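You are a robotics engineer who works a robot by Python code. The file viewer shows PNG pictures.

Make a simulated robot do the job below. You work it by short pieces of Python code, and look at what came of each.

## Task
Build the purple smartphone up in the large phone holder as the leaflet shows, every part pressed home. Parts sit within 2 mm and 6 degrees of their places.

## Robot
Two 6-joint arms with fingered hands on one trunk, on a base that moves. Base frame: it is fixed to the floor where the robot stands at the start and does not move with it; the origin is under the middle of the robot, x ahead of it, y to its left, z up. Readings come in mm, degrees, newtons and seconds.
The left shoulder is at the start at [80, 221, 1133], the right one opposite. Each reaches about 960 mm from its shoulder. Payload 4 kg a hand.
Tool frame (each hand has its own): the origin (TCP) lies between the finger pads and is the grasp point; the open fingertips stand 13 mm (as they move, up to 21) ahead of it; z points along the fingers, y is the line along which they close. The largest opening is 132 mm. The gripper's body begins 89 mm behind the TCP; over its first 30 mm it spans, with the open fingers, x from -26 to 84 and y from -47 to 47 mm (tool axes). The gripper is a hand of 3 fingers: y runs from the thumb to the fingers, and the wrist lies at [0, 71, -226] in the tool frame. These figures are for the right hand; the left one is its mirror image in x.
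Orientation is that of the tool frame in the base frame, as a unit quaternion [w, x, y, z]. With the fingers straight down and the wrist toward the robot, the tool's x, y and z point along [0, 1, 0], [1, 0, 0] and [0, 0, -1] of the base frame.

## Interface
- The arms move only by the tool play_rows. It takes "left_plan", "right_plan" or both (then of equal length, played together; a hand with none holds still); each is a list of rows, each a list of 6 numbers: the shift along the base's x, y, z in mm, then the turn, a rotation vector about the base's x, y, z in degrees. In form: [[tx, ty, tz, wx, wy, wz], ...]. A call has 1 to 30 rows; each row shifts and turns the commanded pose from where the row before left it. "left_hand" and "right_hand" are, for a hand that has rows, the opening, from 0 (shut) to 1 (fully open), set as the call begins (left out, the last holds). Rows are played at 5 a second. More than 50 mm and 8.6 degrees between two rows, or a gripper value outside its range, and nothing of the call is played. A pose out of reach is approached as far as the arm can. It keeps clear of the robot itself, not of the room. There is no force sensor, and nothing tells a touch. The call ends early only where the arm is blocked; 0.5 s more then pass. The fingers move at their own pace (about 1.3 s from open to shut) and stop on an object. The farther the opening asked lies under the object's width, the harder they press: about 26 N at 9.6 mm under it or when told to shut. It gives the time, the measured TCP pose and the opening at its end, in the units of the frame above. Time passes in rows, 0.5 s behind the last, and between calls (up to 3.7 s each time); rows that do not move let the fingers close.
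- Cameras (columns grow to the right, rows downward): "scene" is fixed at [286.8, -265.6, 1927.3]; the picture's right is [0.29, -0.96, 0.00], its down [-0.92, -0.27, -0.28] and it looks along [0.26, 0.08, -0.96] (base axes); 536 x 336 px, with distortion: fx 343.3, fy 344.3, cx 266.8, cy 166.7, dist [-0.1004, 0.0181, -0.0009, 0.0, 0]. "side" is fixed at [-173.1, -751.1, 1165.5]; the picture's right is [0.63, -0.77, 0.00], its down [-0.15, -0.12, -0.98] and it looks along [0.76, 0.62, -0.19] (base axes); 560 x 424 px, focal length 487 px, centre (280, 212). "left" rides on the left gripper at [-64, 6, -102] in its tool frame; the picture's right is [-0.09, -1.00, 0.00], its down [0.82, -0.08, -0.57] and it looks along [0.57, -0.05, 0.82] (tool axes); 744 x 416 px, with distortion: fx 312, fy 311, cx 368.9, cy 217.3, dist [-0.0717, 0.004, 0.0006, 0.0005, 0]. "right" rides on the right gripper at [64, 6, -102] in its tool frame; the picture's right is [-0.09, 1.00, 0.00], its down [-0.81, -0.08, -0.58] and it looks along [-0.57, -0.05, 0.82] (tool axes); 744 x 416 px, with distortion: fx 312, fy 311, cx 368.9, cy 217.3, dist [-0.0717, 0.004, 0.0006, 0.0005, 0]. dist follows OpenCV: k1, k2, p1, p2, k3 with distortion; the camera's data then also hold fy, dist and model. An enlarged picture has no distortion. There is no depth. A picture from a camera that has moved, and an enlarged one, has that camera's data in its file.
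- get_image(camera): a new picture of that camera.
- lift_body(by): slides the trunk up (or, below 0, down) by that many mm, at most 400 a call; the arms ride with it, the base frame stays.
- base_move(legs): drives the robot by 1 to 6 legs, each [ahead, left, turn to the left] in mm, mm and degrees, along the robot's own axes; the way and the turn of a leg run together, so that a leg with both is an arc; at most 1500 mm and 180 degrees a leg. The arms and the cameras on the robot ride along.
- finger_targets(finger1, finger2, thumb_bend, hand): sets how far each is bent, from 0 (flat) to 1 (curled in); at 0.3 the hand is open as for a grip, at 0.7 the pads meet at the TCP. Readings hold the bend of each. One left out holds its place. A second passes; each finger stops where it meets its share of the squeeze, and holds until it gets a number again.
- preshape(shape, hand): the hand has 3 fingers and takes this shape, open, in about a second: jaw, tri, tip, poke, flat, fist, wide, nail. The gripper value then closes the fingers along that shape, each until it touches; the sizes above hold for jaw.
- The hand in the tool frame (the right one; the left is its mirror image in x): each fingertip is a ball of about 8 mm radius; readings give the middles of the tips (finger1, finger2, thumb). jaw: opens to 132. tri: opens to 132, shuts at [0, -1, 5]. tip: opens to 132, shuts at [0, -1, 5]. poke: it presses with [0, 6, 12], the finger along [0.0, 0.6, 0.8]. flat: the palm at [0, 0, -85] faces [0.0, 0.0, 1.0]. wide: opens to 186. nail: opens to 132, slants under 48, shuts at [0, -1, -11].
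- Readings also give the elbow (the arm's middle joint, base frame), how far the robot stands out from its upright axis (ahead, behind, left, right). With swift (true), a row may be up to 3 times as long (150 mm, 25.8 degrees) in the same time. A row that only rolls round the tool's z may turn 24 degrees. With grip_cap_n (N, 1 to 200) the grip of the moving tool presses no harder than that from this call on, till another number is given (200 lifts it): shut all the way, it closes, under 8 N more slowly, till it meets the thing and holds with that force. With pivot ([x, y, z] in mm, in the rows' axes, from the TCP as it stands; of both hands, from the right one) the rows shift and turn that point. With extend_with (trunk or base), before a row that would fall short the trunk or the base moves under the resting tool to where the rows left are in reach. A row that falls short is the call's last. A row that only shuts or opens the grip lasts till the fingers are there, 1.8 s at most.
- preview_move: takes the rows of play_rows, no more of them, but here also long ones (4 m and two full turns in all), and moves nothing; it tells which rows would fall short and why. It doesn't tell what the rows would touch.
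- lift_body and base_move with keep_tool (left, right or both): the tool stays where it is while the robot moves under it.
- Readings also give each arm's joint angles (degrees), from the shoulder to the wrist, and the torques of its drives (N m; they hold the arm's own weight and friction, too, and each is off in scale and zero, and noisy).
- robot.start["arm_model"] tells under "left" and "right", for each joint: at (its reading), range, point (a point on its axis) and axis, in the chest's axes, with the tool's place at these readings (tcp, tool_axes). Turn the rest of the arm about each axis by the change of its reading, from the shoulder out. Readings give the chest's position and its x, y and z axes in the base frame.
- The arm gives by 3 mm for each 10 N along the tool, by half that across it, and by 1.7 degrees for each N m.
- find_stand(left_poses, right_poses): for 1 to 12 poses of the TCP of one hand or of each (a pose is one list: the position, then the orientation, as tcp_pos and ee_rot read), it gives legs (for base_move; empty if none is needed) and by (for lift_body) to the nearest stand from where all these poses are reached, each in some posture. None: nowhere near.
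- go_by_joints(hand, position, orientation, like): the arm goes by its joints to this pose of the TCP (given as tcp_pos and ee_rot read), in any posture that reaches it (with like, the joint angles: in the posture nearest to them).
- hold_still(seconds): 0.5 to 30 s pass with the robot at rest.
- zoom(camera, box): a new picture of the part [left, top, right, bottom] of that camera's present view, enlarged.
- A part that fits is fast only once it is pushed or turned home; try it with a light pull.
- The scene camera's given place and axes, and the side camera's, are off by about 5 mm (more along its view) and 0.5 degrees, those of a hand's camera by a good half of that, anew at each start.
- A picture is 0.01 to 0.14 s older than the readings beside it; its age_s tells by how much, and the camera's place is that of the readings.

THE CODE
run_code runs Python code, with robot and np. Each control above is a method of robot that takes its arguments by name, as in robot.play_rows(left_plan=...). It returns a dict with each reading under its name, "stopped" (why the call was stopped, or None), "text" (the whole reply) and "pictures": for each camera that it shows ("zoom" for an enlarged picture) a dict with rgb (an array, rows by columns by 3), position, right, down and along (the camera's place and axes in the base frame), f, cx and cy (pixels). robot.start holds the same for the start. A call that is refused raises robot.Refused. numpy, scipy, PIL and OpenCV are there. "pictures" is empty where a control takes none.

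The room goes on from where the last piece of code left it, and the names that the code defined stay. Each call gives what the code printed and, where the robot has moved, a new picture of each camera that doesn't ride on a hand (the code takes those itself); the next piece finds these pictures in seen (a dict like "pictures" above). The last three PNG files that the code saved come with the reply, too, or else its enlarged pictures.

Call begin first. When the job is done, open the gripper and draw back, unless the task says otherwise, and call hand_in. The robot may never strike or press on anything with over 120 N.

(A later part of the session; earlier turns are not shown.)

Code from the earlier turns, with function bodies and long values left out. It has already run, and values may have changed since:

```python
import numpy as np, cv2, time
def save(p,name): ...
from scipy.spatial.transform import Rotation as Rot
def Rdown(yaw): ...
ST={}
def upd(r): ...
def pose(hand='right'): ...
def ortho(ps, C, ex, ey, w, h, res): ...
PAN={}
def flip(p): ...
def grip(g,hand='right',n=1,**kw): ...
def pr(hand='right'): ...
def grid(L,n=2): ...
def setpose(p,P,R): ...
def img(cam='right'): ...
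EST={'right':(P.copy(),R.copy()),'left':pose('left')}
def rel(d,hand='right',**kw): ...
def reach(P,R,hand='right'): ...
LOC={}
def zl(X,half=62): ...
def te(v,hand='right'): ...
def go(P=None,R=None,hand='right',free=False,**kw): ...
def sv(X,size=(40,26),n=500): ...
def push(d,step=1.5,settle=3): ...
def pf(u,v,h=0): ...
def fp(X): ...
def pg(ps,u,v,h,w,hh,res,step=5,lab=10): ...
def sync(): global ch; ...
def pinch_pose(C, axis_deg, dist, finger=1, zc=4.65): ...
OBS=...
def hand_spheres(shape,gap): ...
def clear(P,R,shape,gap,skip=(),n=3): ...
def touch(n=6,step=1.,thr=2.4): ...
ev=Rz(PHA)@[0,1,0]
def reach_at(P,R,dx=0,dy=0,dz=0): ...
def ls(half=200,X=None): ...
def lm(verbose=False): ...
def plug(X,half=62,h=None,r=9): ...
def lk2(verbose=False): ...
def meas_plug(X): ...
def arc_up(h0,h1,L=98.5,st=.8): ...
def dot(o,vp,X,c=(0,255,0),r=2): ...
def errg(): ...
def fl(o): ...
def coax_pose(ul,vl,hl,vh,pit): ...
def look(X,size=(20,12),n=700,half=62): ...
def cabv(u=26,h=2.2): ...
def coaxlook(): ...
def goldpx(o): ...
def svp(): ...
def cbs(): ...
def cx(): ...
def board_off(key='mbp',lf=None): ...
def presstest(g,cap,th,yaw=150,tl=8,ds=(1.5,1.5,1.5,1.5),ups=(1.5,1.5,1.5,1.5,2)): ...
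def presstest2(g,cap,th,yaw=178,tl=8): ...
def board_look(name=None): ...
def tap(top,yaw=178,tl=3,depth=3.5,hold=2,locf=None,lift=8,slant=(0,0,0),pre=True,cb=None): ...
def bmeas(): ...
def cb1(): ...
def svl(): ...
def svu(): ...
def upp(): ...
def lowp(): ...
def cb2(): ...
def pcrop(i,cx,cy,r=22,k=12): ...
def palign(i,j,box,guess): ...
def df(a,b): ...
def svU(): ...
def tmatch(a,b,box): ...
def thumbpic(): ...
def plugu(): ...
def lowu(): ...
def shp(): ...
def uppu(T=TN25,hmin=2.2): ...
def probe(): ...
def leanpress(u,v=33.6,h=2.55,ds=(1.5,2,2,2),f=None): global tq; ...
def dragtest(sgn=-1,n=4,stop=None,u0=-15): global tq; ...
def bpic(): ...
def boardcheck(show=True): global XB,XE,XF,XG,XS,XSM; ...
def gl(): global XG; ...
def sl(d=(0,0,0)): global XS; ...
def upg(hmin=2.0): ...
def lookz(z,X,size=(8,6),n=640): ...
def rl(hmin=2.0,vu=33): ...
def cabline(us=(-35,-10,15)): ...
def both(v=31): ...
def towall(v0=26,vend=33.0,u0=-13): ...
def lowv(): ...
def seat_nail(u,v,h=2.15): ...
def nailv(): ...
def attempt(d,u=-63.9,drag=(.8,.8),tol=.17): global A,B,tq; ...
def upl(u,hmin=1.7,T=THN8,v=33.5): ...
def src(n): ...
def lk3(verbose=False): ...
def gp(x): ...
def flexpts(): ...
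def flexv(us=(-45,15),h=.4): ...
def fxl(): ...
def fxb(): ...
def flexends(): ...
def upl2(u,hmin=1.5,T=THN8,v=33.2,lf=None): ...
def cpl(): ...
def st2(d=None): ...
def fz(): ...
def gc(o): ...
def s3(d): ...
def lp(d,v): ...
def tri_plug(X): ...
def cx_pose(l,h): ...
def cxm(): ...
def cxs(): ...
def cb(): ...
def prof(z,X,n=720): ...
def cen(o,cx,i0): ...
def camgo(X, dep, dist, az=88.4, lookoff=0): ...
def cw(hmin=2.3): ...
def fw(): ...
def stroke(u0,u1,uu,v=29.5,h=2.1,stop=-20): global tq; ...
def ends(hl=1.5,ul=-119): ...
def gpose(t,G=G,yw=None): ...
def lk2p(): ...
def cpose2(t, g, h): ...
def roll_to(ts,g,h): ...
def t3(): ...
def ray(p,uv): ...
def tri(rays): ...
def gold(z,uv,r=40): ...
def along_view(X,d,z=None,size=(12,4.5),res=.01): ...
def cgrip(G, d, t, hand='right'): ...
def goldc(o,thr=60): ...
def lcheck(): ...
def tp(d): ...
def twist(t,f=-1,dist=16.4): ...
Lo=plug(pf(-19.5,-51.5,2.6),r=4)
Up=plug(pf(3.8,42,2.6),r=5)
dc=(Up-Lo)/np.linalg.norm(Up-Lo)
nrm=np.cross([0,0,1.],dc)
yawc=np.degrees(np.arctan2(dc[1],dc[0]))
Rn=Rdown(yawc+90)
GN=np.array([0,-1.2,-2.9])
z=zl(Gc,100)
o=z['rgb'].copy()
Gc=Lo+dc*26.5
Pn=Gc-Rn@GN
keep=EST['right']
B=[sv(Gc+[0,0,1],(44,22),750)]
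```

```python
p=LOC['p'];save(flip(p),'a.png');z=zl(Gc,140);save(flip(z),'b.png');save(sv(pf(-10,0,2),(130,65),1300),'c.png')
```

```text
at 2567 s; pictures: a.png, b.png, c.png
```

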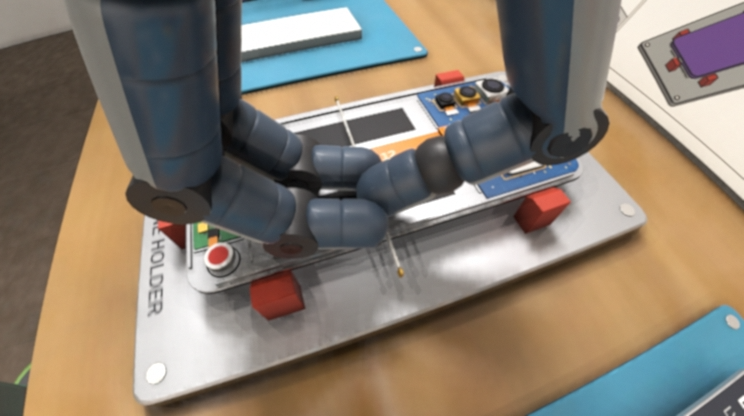

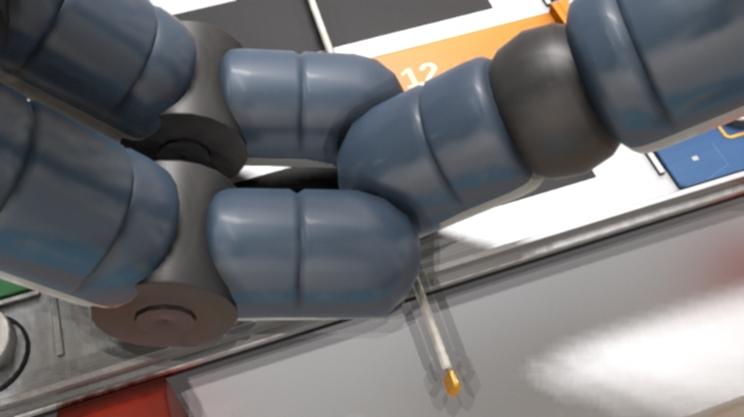

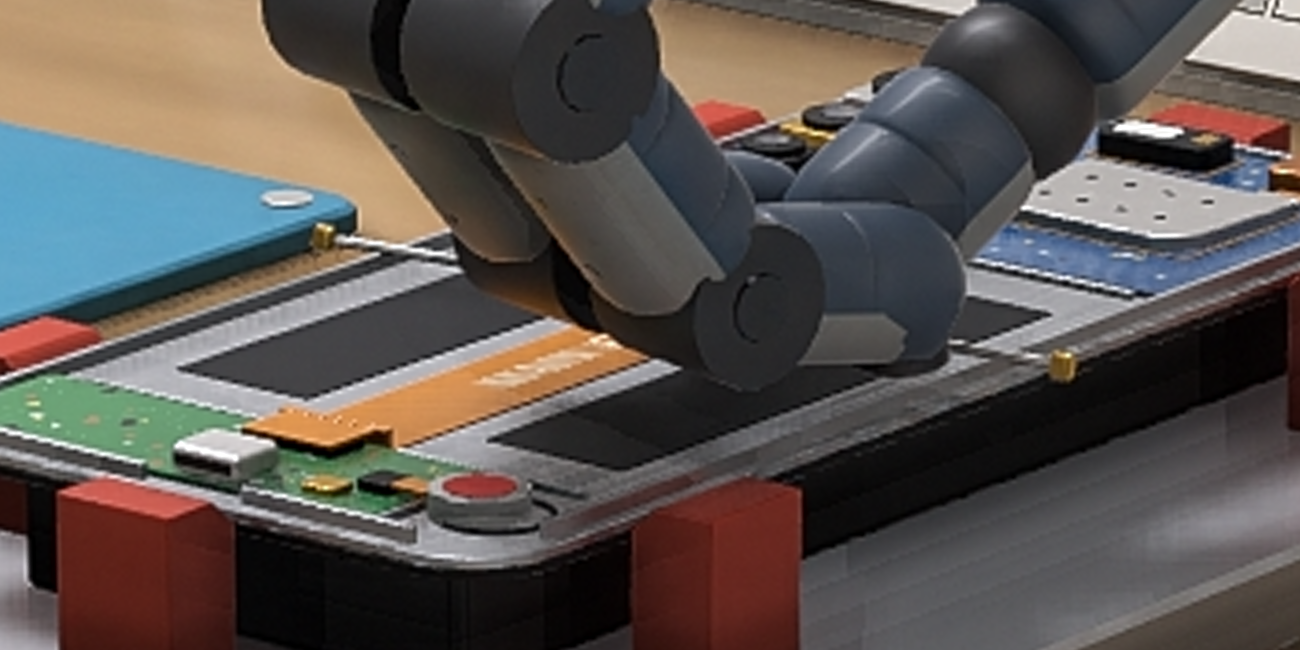

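```python
push([0,0,-1.5],step=.7);grip(.06);push([0,0,4],step=1.5,settle=0);rel([0,0,14],step=6);grip(.3)
go(pf(-12,-10,24),Rdown(172),step=6);ls()
Lo=plug(pf(-13,-52,2.6),r=6);Up=plug(pf(-11,44,2.6),r=9);print(fp(Lo),fp(Up),np.linalg.norm(Up-Lo))
save(flip(LOC['p']),'b.png');save(grid([look(Lo,(9,7),450),look(Up,(9,7),450),sv(Lo,(14,10.9),450)[:350]],3),'a.png')
```

```text
[ -8.06 -55.06   2.6 ] [-11.06  46.1    2.6 ] 101.20687105188537
at 2574 s; pictures: scene, side, b.png, a.png
```

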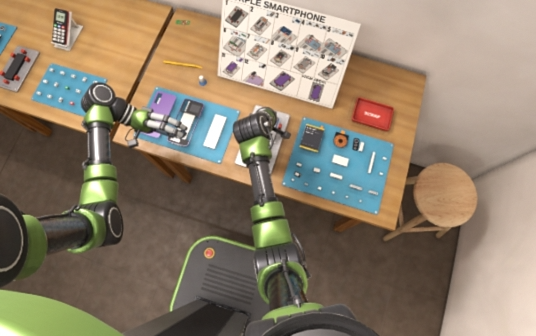

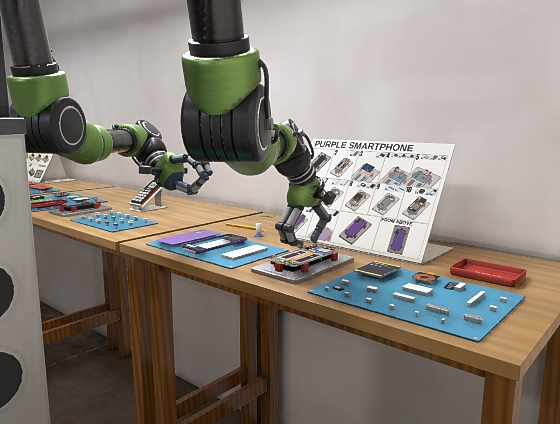

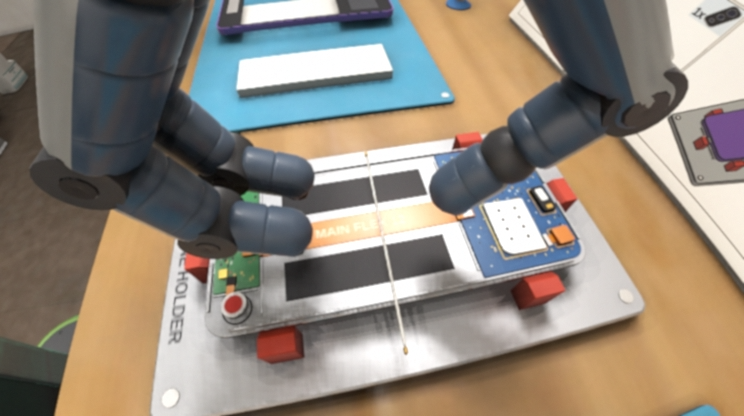

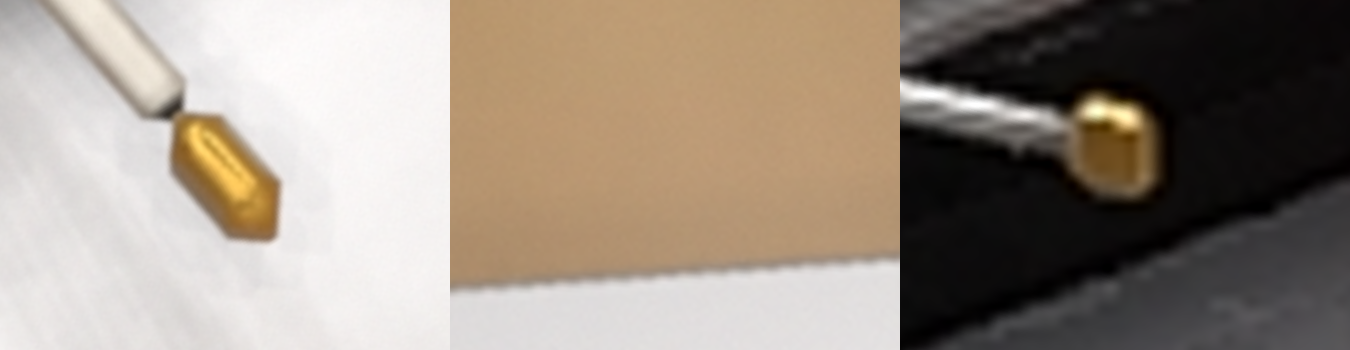

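```python
def cab_at(X,d,w=16,h=2.6):
    n=np.cross([0,0,1.],d);o=ortho(zl(X,80),X,n,d,w,4,.02).astype(float).mean((0,2));o=cv2.GaussianBlur(o[None],(0,0),5)[0];o-=np.median(o);wt=np.clip(o-.6*o.max(),0,None);return X+n*((wt*np.arange(len(wt))).sum()/wt.sum()-len(wt)/2)*.02
a=cab_at(pf(-9,-20,2.6),ev);b=cab_at(pf(-9,20,2.6),ev);print(fp(a),fp(b));dc=(b-Lo)/np.linalg.norm(b-Lo);nrm=np.cross([0,0,1.],dc);yawc=np.degrees(np.arctan2(dc[1],dc[0]));print(yawc,(a-Lo)@nrm)
grip(.04,grip_cap_n=9);Gc=Lo+dc*42;Rn=Rdown(yawc+90);GN=np.array([0,-1.2,-3.7]);Pn=Gc-Rn@GN;print(fp(Gc),reach(Pn,Rn)[0],clear(Pn,Rn,'nail',5,n=4))
go(Pn+[0,0,12],Rn,step=6,astep=5);ls();go(Pn+[0,0,3],Rn,step=3);ls();push(list(Pn-EST['right'][0]+[0,0,1.0]),step=1);touch(n=6,step=.5,thr=1.5);ls();print(Pn-EST['right'][0]);pr()
z=zl(Gc,100);o=z['rgb'].copy();dot(o,z,[Lo+dc*s for s in np.arange(0,80,4)],(255,0,0));save(fl(o),'a.png');save(sv(Gc+[0,0,3],(50,28),900),'b.png')
```

```text
[ -6.7 -20.    2.6] [-5.29 20.    2.6 ]
86.2835183837569 -0.07021281955970662
[ -6.51 -13.09   2.6 ] 31.162579328146563 [(-0.8, 'floor', 'thn'), (0.7, 'flex', 'f2n'), (5.0, 'wallR', 'f1'), (11.1, 'cl4', 'f1')]
[(865.6, 866.0, 0.3), (865.1, 866.0, 0.7), (864.6, 865.9, 1.2), (864.1, 866.1, 2.1)]
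[ 0.6  -0.08 -0.26]
[663.1, -148.2, 866.1] 4.1 nail [0.73, 0.73, 0.57] [[12.0, 11.1, -10.1], [-11.9, 10.5, -9.5], [-0.3, -11.3, -11.9]]
at 2583 s; pictures: scene, side, a.png, b.png
```

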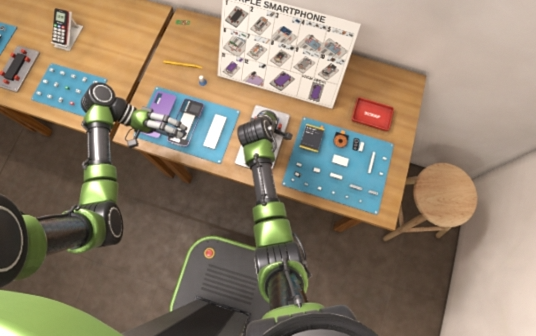

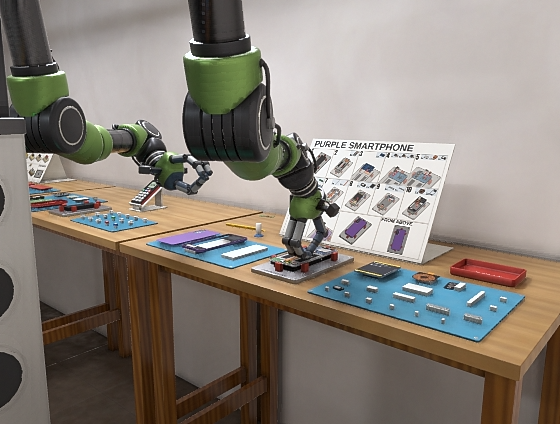

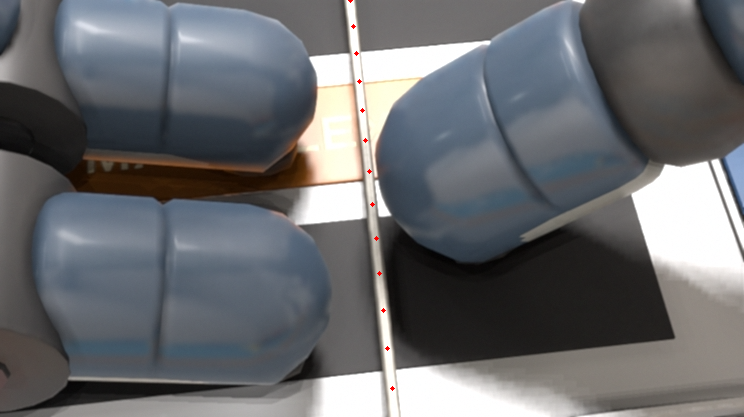

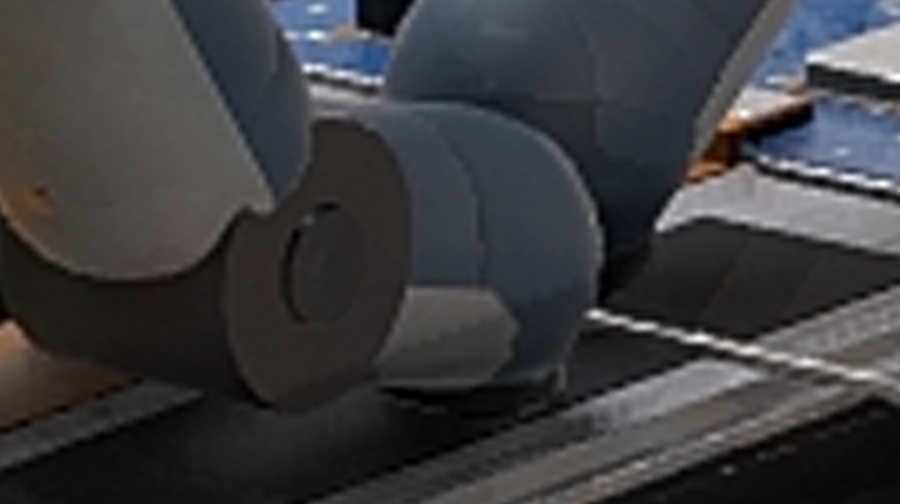

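```python
push([.4,0,-.8],step=.8);B=[sv(Gc+dc*6+[0,0,3],(110,44),1100)]
grip(0,grip_cap_n=9,n=1);grip(0,n=4);pr();B.append(sv(Gc+dc*6+[0,0,3],(110,44),1100))
push([0,0,5.5],step=.8);pr();ls();B.append(sv(Gc+dc*6+[0,0,3],(110,44),1100));save(np.vstack(B),'b.png');save(flip(zl(Gc,150)),'a.png')
```

```text
[664.7, -147.6, 864.9] 0.0 nail [0.76, 0.76, 0.61] [[11.6, 5.1, -10.6], [-12.1, 4.3, -10.1], [0.0, -5.5, -14.2]]
[664.8, -147.7, 869.0] 0.0 nail [0.77, 0.77, 0.61] [[12.5, 3.0, -12.3], [-11.5, 1.9, -12.8], [-0.1, -3.8, -14.9]]
at 2592 s; pictures: scene, side, b.png, a.png
```

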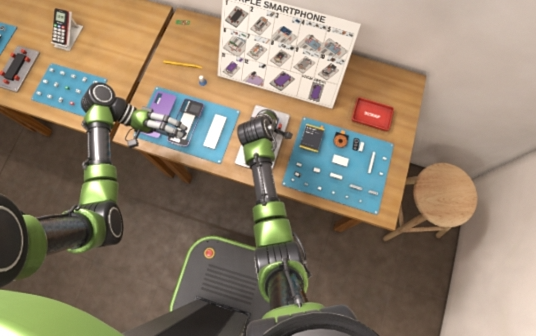

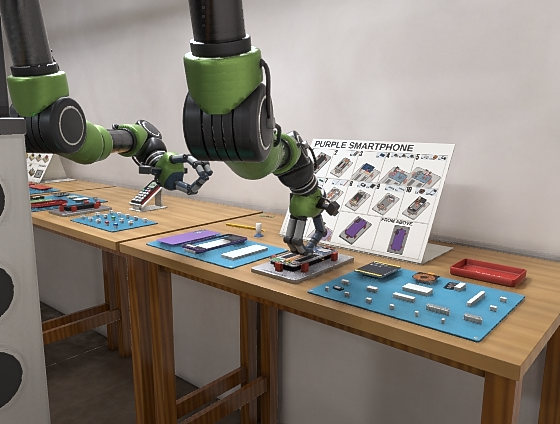

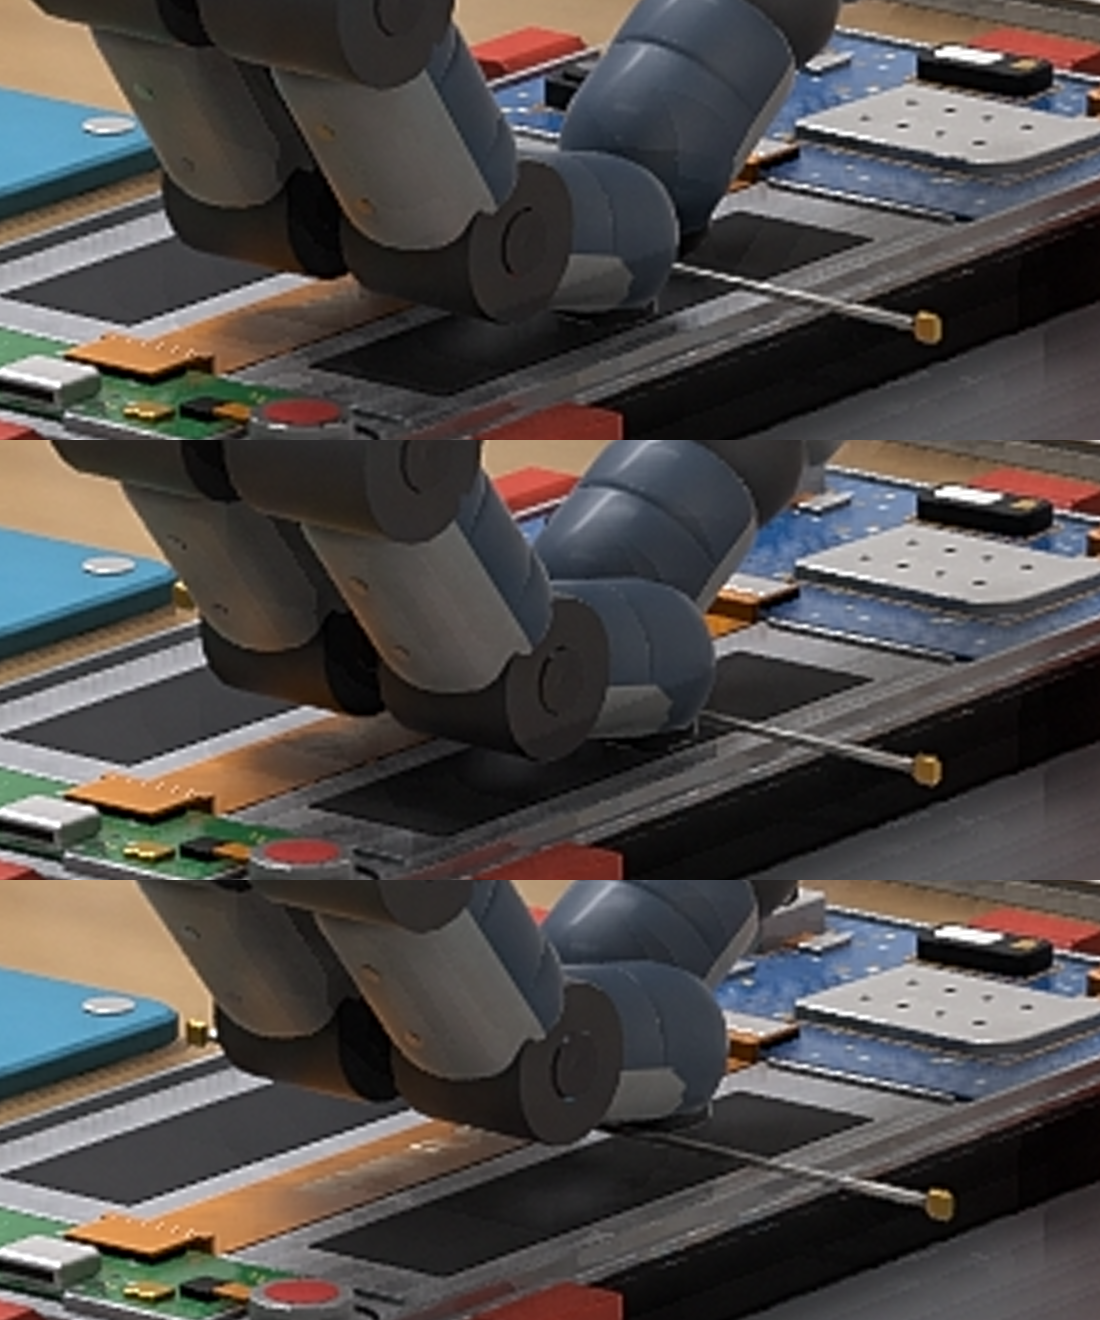

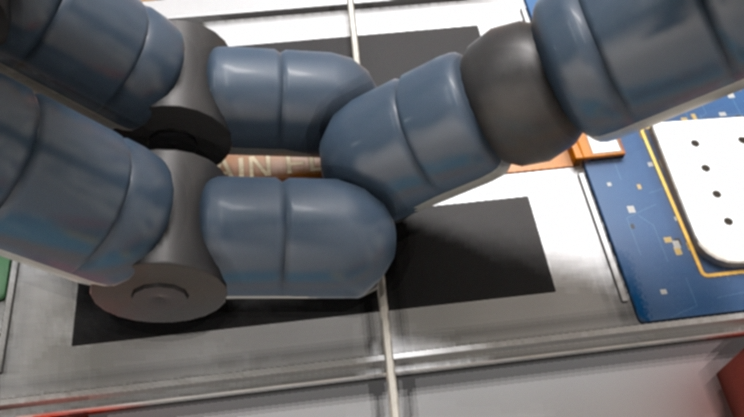

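```python
import time,inspect
rel([0,0,30],step=8);pr()
print(PAN[7].shape)
save(PAN[7],'a.png');save(PAN[8],'b.png')
p=img();save(pg(p,0,0,2,130,180,.2,10,20),'c.png')
```

```text
[664.2, -147.0, 898.3] 0.0 nail [0.77, 0.77, 0.61] [[12.5, 3.0, -12.3], [-11.5, 1.9, -12.8], [-0.1, -3.8, -14.9]]
(863, 863, 3)
at 2596 s; pictures: scene, side, a.png, b.png, c.png
```

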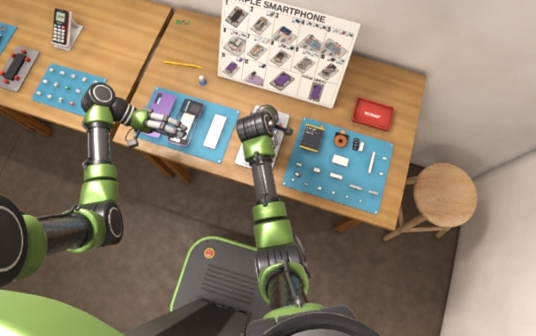

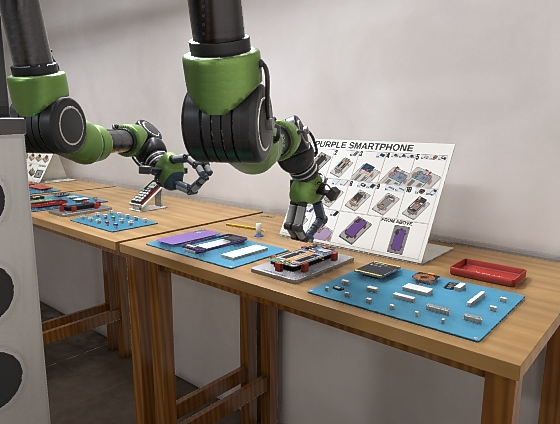

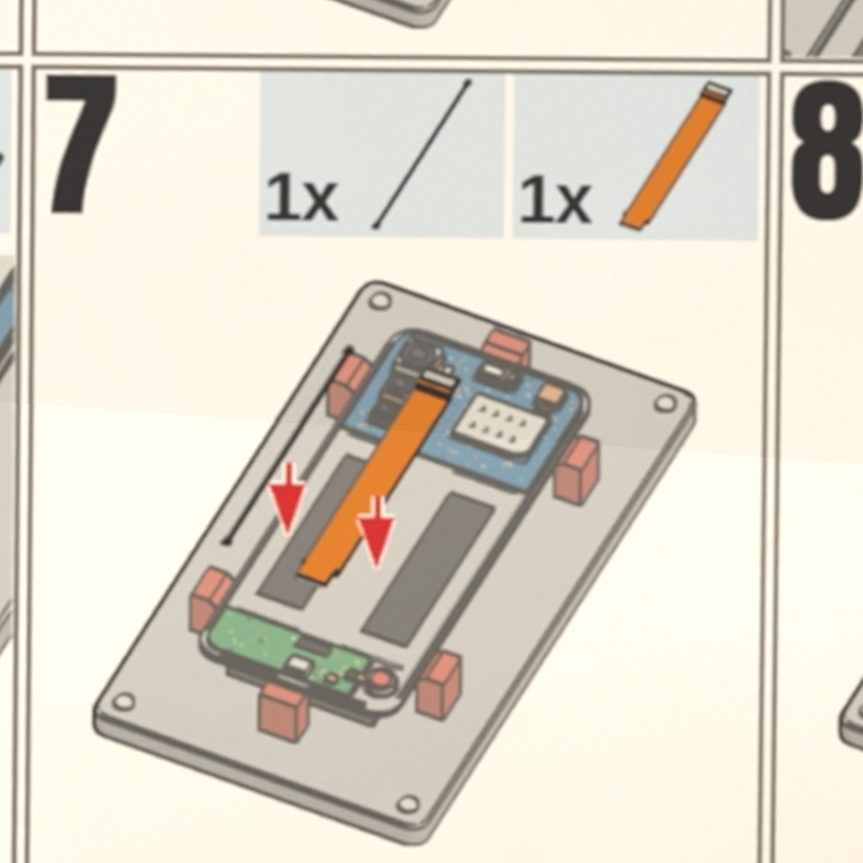

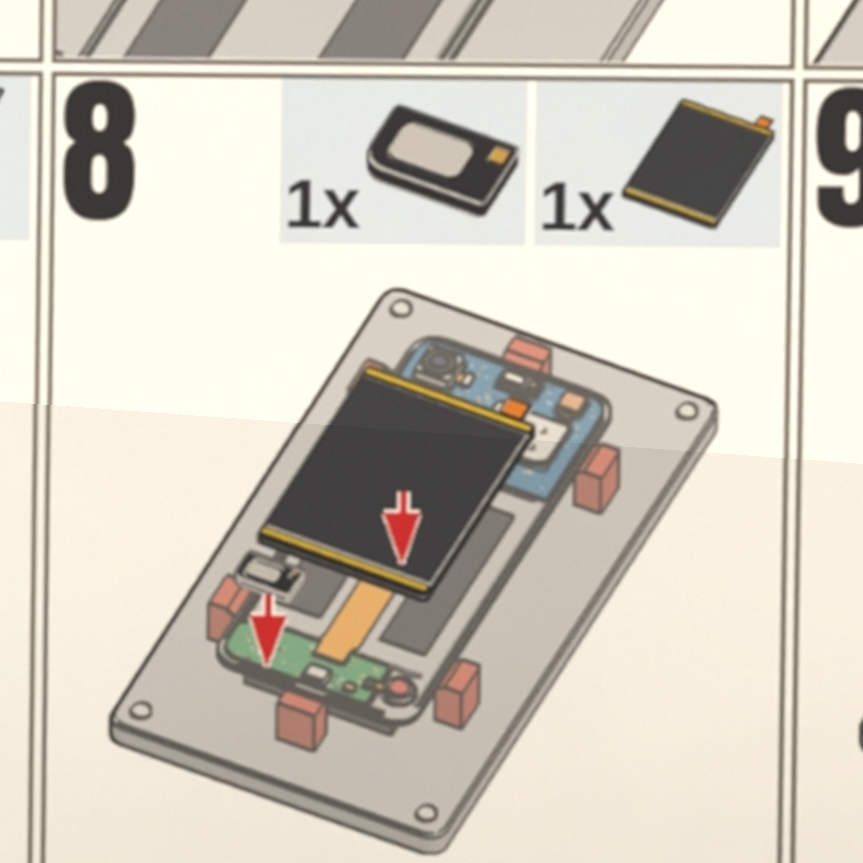

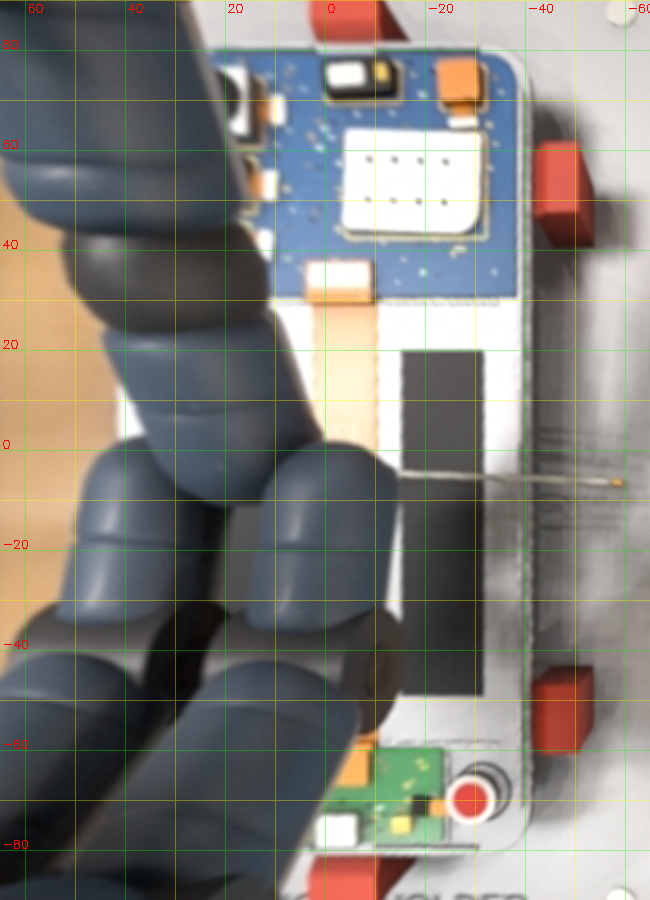

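```python
upd(robot.preshape(shape='jaw',hand='right'));grip(.3,grip_cap_n=4)
go(pf(-12,-10,26),Rdown(172),step=6);ls();ls()
Lo=plug(pf(-7.5,-55,2.6),r=6);print(fp(Lo))
a=cab_at(pf(-7,-22,2.6),ev);b=cab_at(pf(-5,22,2.6),ev);print(fp(a),fp(b))
save(pg(LOC['z'] if False else setpose(LOC['p'],*LOC['cam']),-7,-8,2.6,130,50,.1,5,10),'a.png')
print({k:np.round(v,1).tolist() for k,v in OBS.items()})
for g in (0,8,12,20):
    S,nm=hand_spheres('jaw',g);i=np.argsort(-(S[:,2]+S[:,3]))[:6];print(g,[(nm[k],S[k].round(1).tolist()) for k in i])
```

```text
[ -6.54 -55.4    2.6 ]
[ -5.17 -22.     2.6 ] [-3.59 22.    2.6 ]
{'p_gold': [558.3, -399.2, 6.0, 7.5, 0.0, 852.3], 'p_small': [557.3, -449.3, 4.6, 6.0, 0.0, 852.3], 'gb': [603.1, -126.2, 19.0, 54.6, -1.6, 867.2], 'brL': [596.5, -470.0, 7.5, 42.0, -1.6, 855.3], 'brS': [595.0, -526.5, 7.5, 30.0, -1.6, 855.3], 'front': [744.8, -161.6, 8.0, 8.0, 2.4, 870.0], 'p_big': [560.2, -357.7, 8.0, 9.5, 0.0, 852.3], 'big': [741.0, -114.3, 13.0, 13.0, -1.6, 871.4], 'p_shield': [617.0, -334.5, 11.0, 20.0, 0.0, 852.3], 'p_spk': [618.5, -275.0, 7.0, 15.0, 0.0, 852.3], 'p_mot': [562.5, -268.5, 5.5, 7.0, 0.0, 852.3], 'ear': [746.4, -141.6, 7.0, 14.0, 2.6, 869.7], 'p_mb': [670.0, -402.0, 31.0, 51.0, -1.6, 852.3], 'shield': [725.5, -151.7, 20.0, 27.0, -3.7, 868.8], 'spk': [586.0, -278.0, 14.0, 21.0, -12.0, 847.4], 'mot': [603.3, -161.3, 9.0, 9.0, -1.6, 869.0], 'board': [728.0, -137.0, 49.0, 69.6, -1.6, 867.2], 'wallL': [673.8, -99.8, 145.0, 1.1, -1.6, 868.2], 'wallR': [671.8, -171.2, 145.0, 1.1, -1.6, 868.2], 'wallT': [753.4, -137.8, 1.1, 54.0, -1.6, 868.2], 'wallB': [592.8, -133.3, 1.1, 54.0, -1.6, 868.2], 'floor': [672.8, -135.5, 164.0, 74.0, -1.6, 866.2], 'cl1': [729.0, -95.1, 14.0, 9.5, -1.6, 869.2], 'cl2': [726.6, -179.0, 14.0, 9.5, -1.6, 869.2], 'cl3':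 [620.0, -92.0, 14.0, 9.5, -1.6, 869.2], 'cl4': [617.6, -176.0, 14.0, 9.5, -1.6, 869.2], 'cl5': [759.8, -137.9, 9.5, 14.0, -1.6, 869.2], 'cl6': [585.8, -133.1, 9.5, 14.0, -1.6, 869.2], 'small': [714.5, -113.6, 8.0, 8.0, -1.6, 871.7], 'gold': [726.5, -113.8, 9.7, 9.7, -5.4, 872.5], 'small_c': [714.3, -121.6, 6.0, 3.0, -1.6, 868.2], 'big_c': [740.9, -124.8, 6.0, 3.0, -1.6, 868.2], 'gold_c': [726.0, -123.0, 6.0, 3.0, -1.6, 868.2], 'big_l': [741.0, -114.3, 9.0, 11.3, -1.6, 872.5], 'big_l2': [741.0, -114.3, 11.3, 7.0, -1.6, 872.5], 'usb': [598.3, -133.4, 7.5, 9.0, -1.6, 870.6], 'p_front': [557.0, -492.5, 4.6, 4.6, 0.0, 852.3], 'p_ear': [561.5, -312.6, 4.0, 10.0, 0.0, 852.3], 'p_gb': [615.0, -402.0, 11.5, 44.0, -1.6, 852.3], 'mot_c': [601.8, -151.0, 4.0, 4.0, -1.6, 868.5], 'p_lens': [738.0, -458.0, 33.0, 11.3, -1.6, 852.3], 'p_flex': [692.2, -502.3, 74.3, 6.8, -1.6, 852.3], 'p_cx1': [718.1, -540.8, 5.6, 11.2, -1.6, 852.3], 'p_cx2': [663.9, -539.3, 5.7, 11.3, -1.6, 852.3], 'lens': [742.3, -439.3, 44.0, 20.0, 3.5, 846.3], 'flex': [658.1, -135.1, 88.0, 13.0, -1.6, 866.5], 'flex_u': [706.2, -136.4, 8.4, 13.0, -1.6, 868.6], 'flex_l': [610.1, -133.7, 8.4, 13.0, -1.6, 868.5], 'plate': [672.8, -135.5, 220.0, 125.0, -1.6, 852.0]}
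0 [('thn', [0.0, -9.4, 14.1, 1.0]), ('thn', [-3.6, -9.4, 14.1, 1.0]), ('thn', [3.6, -9.4, 14.1, 1.0]), ('f1n', [12.0, 7.4, 14.0, 1.0]), ('f2n', [-12.0, 7.4, 14.0, 1.0]), ('f1n', [8.4, 7.4, 14.0, 1.0])]
8 [('thn', [0.0, -13.4, 14.1, 1.0]), ('thn', [-3.6, -13.4, 14.1, 1.0]), ('thn', [3.6, -13.4, 14.1, 1.0]), ('f1n', [12.0, 11.4, 14.0, 1.0]), ('f2n', [-12.0, 11.4, 14.0, 1.0]), ('f1n', [8.4, 11.4, 14.0, 1.0])]
12 [('thn', [0.0, -15.4, 14.1, 1.0]), ('thn', [-3.6, -15.4, 14.1, 1.0]), ('thn', [3.6, -15.4, 14.1, 1.0]), ('f1n', [12.0, 13.4, 14.0, 1.0]), ('f2n', [-12.0, 13.4, 14.0, 1.0]), ('f1n', [8.4, 13.4, 14.0, 1.0])]
20 [('thn', [0.0, -19.4, 14.1, 1.0]), ('thn', [-3.6, -19.4, 14.1, 1.0]), ('thn', [3.6, -19.4, 14.1, 1.0]), ('f1n', [12.0, 17.4, 14.0, 1.0]), ('f2n', [-12.0, 17.4, 14.0, 1.0]), ('f1n', [8.4, 17.4, 14.0, 1.0])]
at 2602 s; pictures: scene, side, a.png
```

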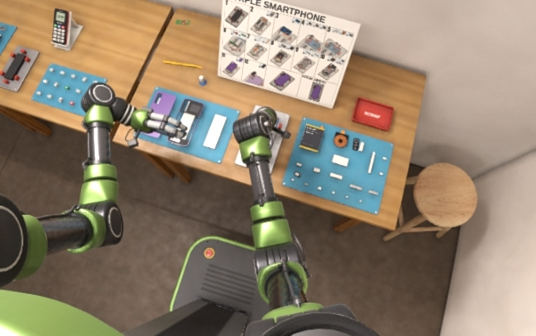

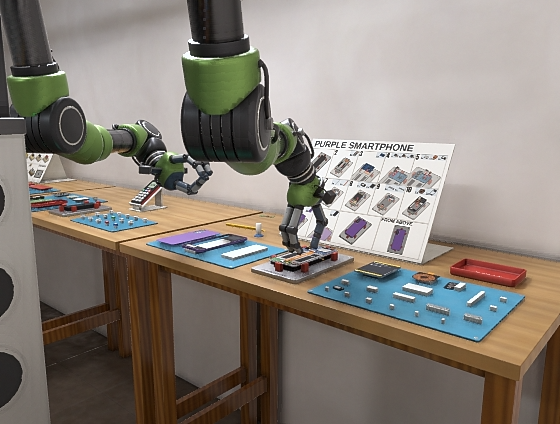

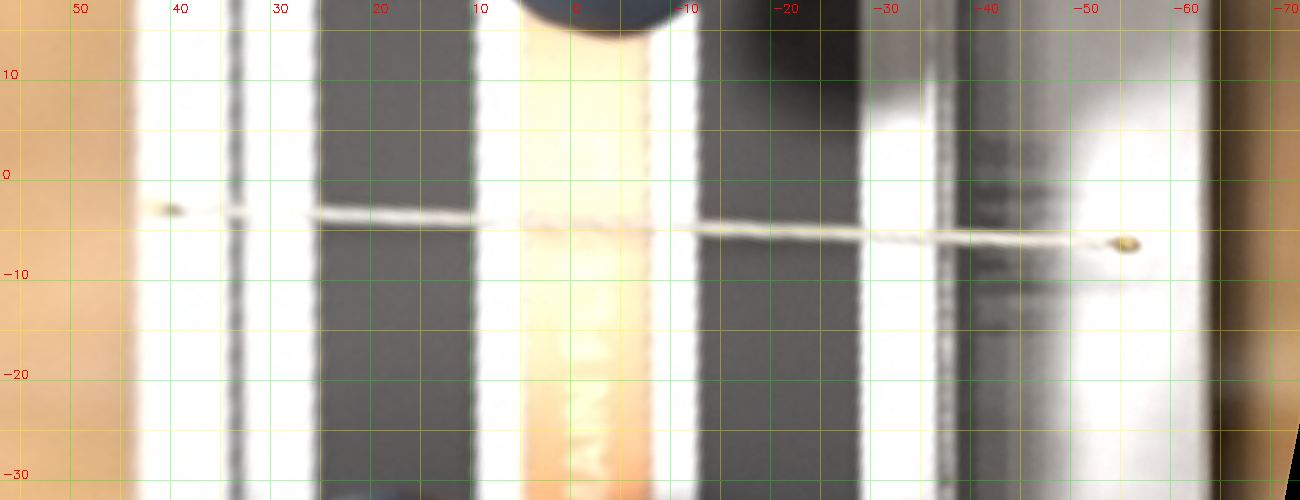

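```python
dc=(b-Lo)/np.linalg.norm(b-Lo);yawc=np.degrees(np.arctan2(dc[1],dc[0]));Up=Lo+dc*96.4;print(yawc,fp(Up))
F1N8=np.array([12,12.9,15.0]);Rl=Rdown(yawc);top=Lo+dc*4.6+[0,0,.6];Pl=top-Rl@F1N8
print(reach(Pl,Rl)[0],clear(Pl-[0,0,1.5],Rl,'jaw',11,n=3),reach(Pl-dc*24,Rl)[0])
go(Pl+[0,0,22],Rl,step=10,astep=6,right_hand=.08);
go(Pl+[0,0,8],Rl,step=5);r_=lm(True);print(fp(te(F1N8)));save(flip(LOC['p']),'a.png')
o=look(Lo+[0,0,2],(30,20),750,half=80);dot(o,LOC['vp'],[Lo,te(F1N8)],(255,0,0));save(o,'b.png')
```

```text
86.2153037632647 [-2.86 40.93  2.6 ]
15.28259847100044 [(8.2, 'wallR', 'f1'), (8.6, 'floor', 'f1n'), (14.6, 'board', 'f2n')] 15.60391906418269
loc_edges [-0.28  1.01 -0.42  0.    0.    0.  ] (127, 133, 0.012)
[ -6.63 -49.75  10.78]
at 2607 s; pictures: scene, side, a.png, b.png
```

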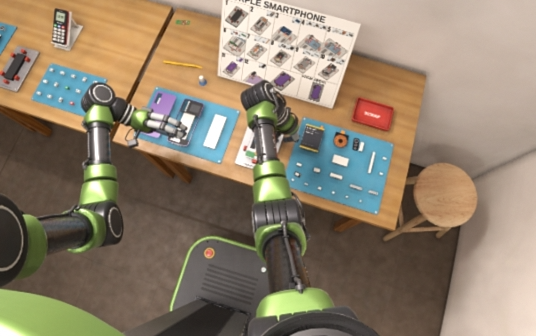

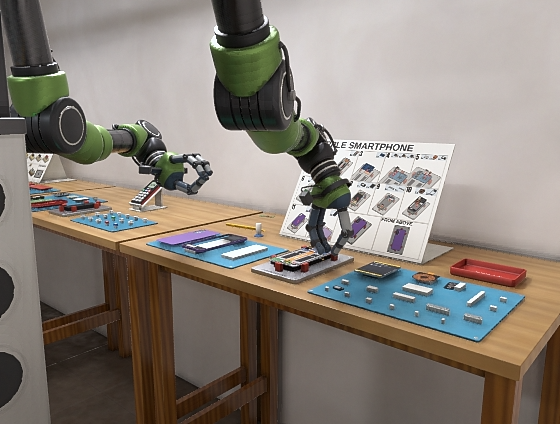

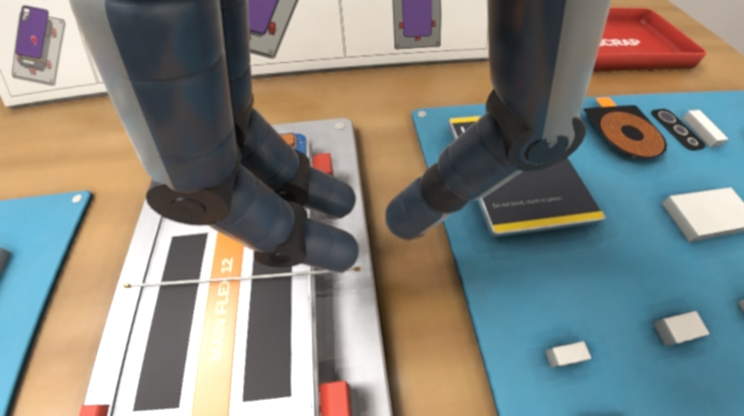

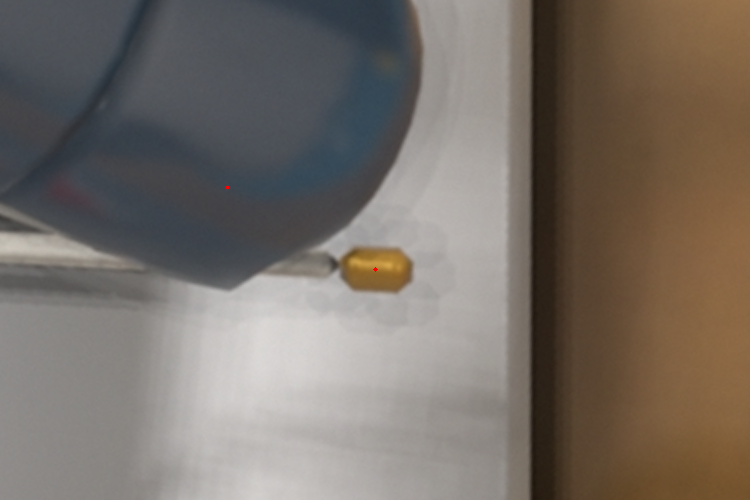

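```python
top=Lo+dc*4.8+[0,0,.6];go(top-Rl@F1N8+[0,0,2.5],Rl,step=3);lm();print(fp(te(F1N8)))
A=[look(Up+[0,0,2],(16,16),400)];B=[sv(Lo+dc*48,(110,30),1200)]
push(list(top-te(F1N8)+[0,0,-1.1]),step=1);lm();print(fp(te(F1N8)))
A.append(look(Up+[0,0,2],(16,16),400));A.append(look(Lo,(16,16),400));B.append(sv(Lo+dc*48,(110,30),1200))
save(grid(A,3),'a.png');save(np.vstack(B),'b.png')
```

```text
[ -6.25 -50.69   5.32]
[ -6.5  -50.49   2.09]
at 2610 s; pictures: scene, side, a.png, b.png
```

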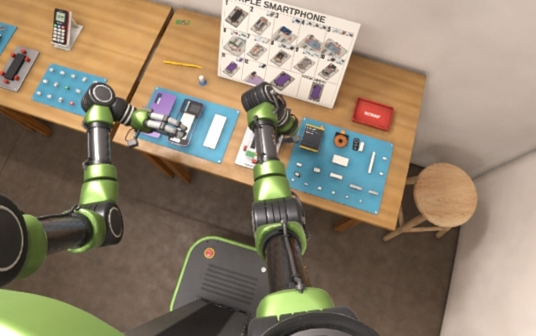

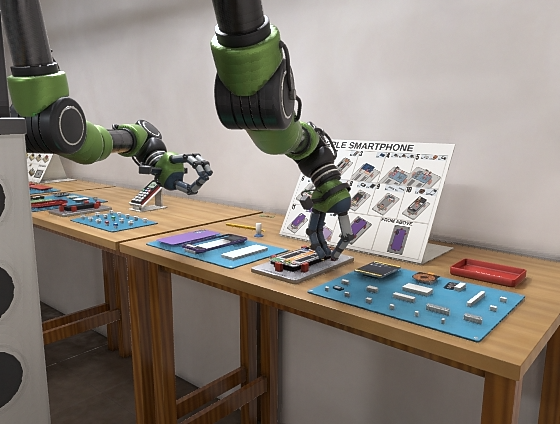

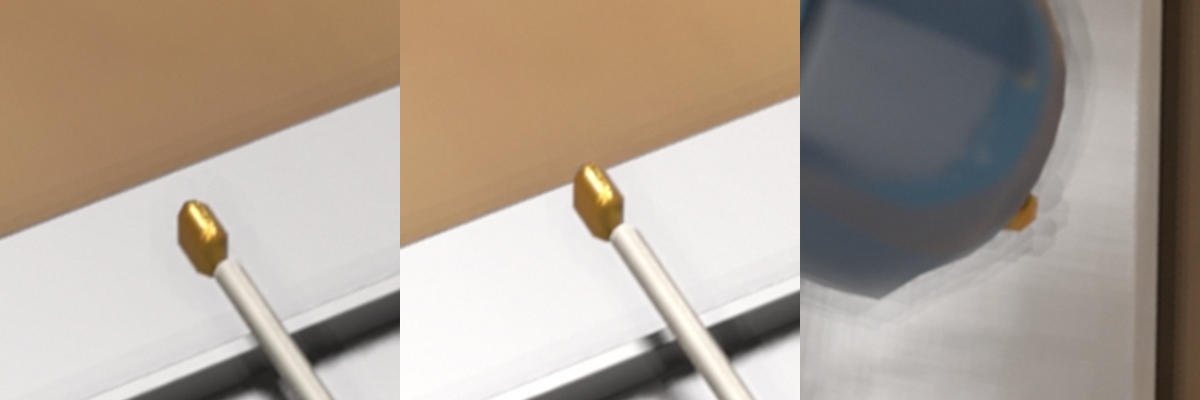

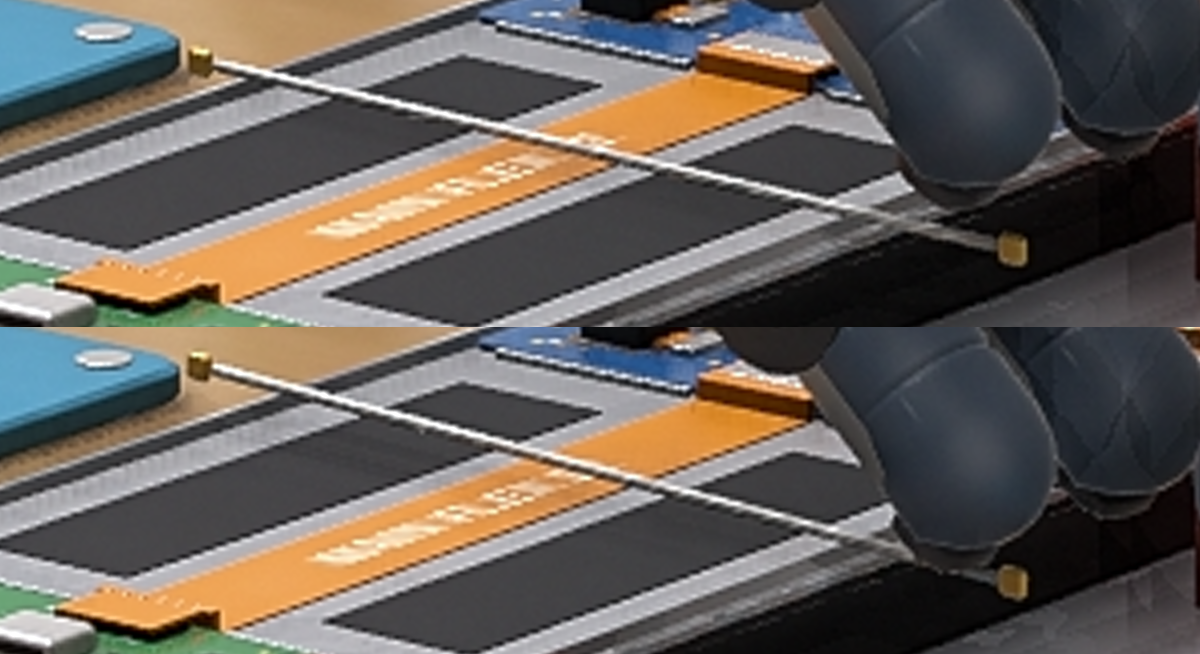

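```python
push([0,0,-.6],step=.6,settle=1);push(list(-dc*13+[0,0,-.3]),step=1.3);lm();print(fp(te(F1N8)))
save(sv(Lo+dc*38,(120,36),1200),'b.png');save(flip(LOC['p']),'a.png')
```

```text
[ -7.58 -64.17   1.56]
at 2613 s; pictures: scene, side, b.png, a.png
```

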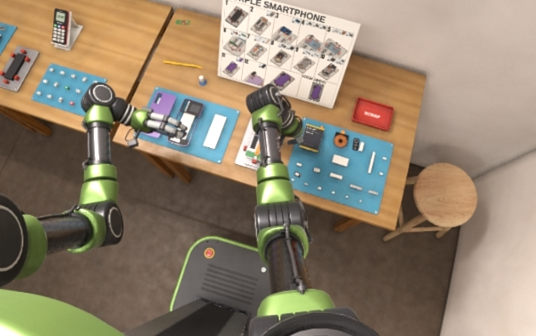

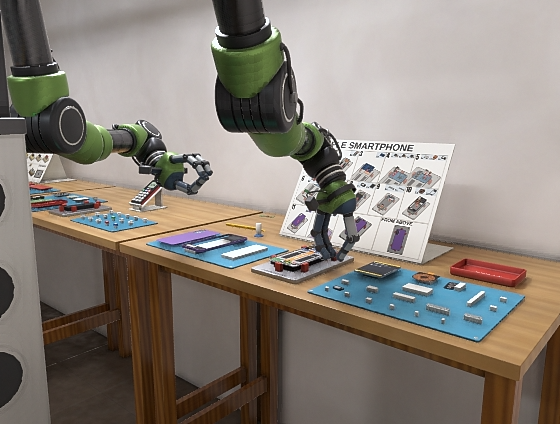

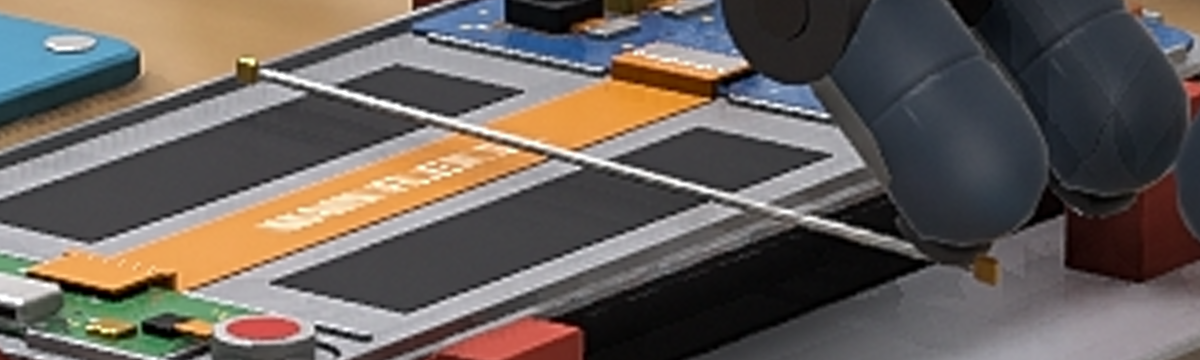

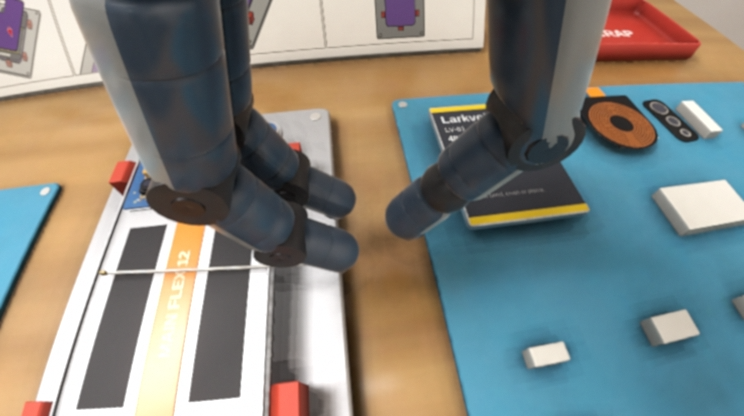

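```python
push(list(-dc*8.3),step=1.3);lm();print(fp(te(F1N8)));Xl=plug(pf(-4,21,2.5),r=5);print(None if Xl is None else fp(Xl))
push(list(dc*1.0+[0,0,.8]),step=.6,settle=0);push([0,0,4.5],step=.7,settle=0);rel([0,0,18],step=6,settle=0)
go(pf(-12,-25,30),Rdown(172),step=8,right_hand=.3);ls();ls()
Lo=plug(pf(-8,-76,3.4),r=6);print(fp(Lo));b=cab_at(pf(-4.5,15,1.5),ev);a=cab_at(pf(-6,-22,2.3),ev);print(fp(a),fp(b))
save(pg(setpose(LOC['p'],*LOC['cam']),-7,-25,2.6,130,50,.1,5,10),'a.png');save(sv(pf(-6,-28,2.5),(120,36),1200),'b.png')
```

```text
[ -7.77 -72.46   1.29]
[-1.99 23.53  2.5 ]
[ -8.  -76.    3.4]
[ -5.26 -22.     2.3 ] [-4.02 15.    1.5 ]
at 2623 s; pictures: scene, side, a.png, b.png
```

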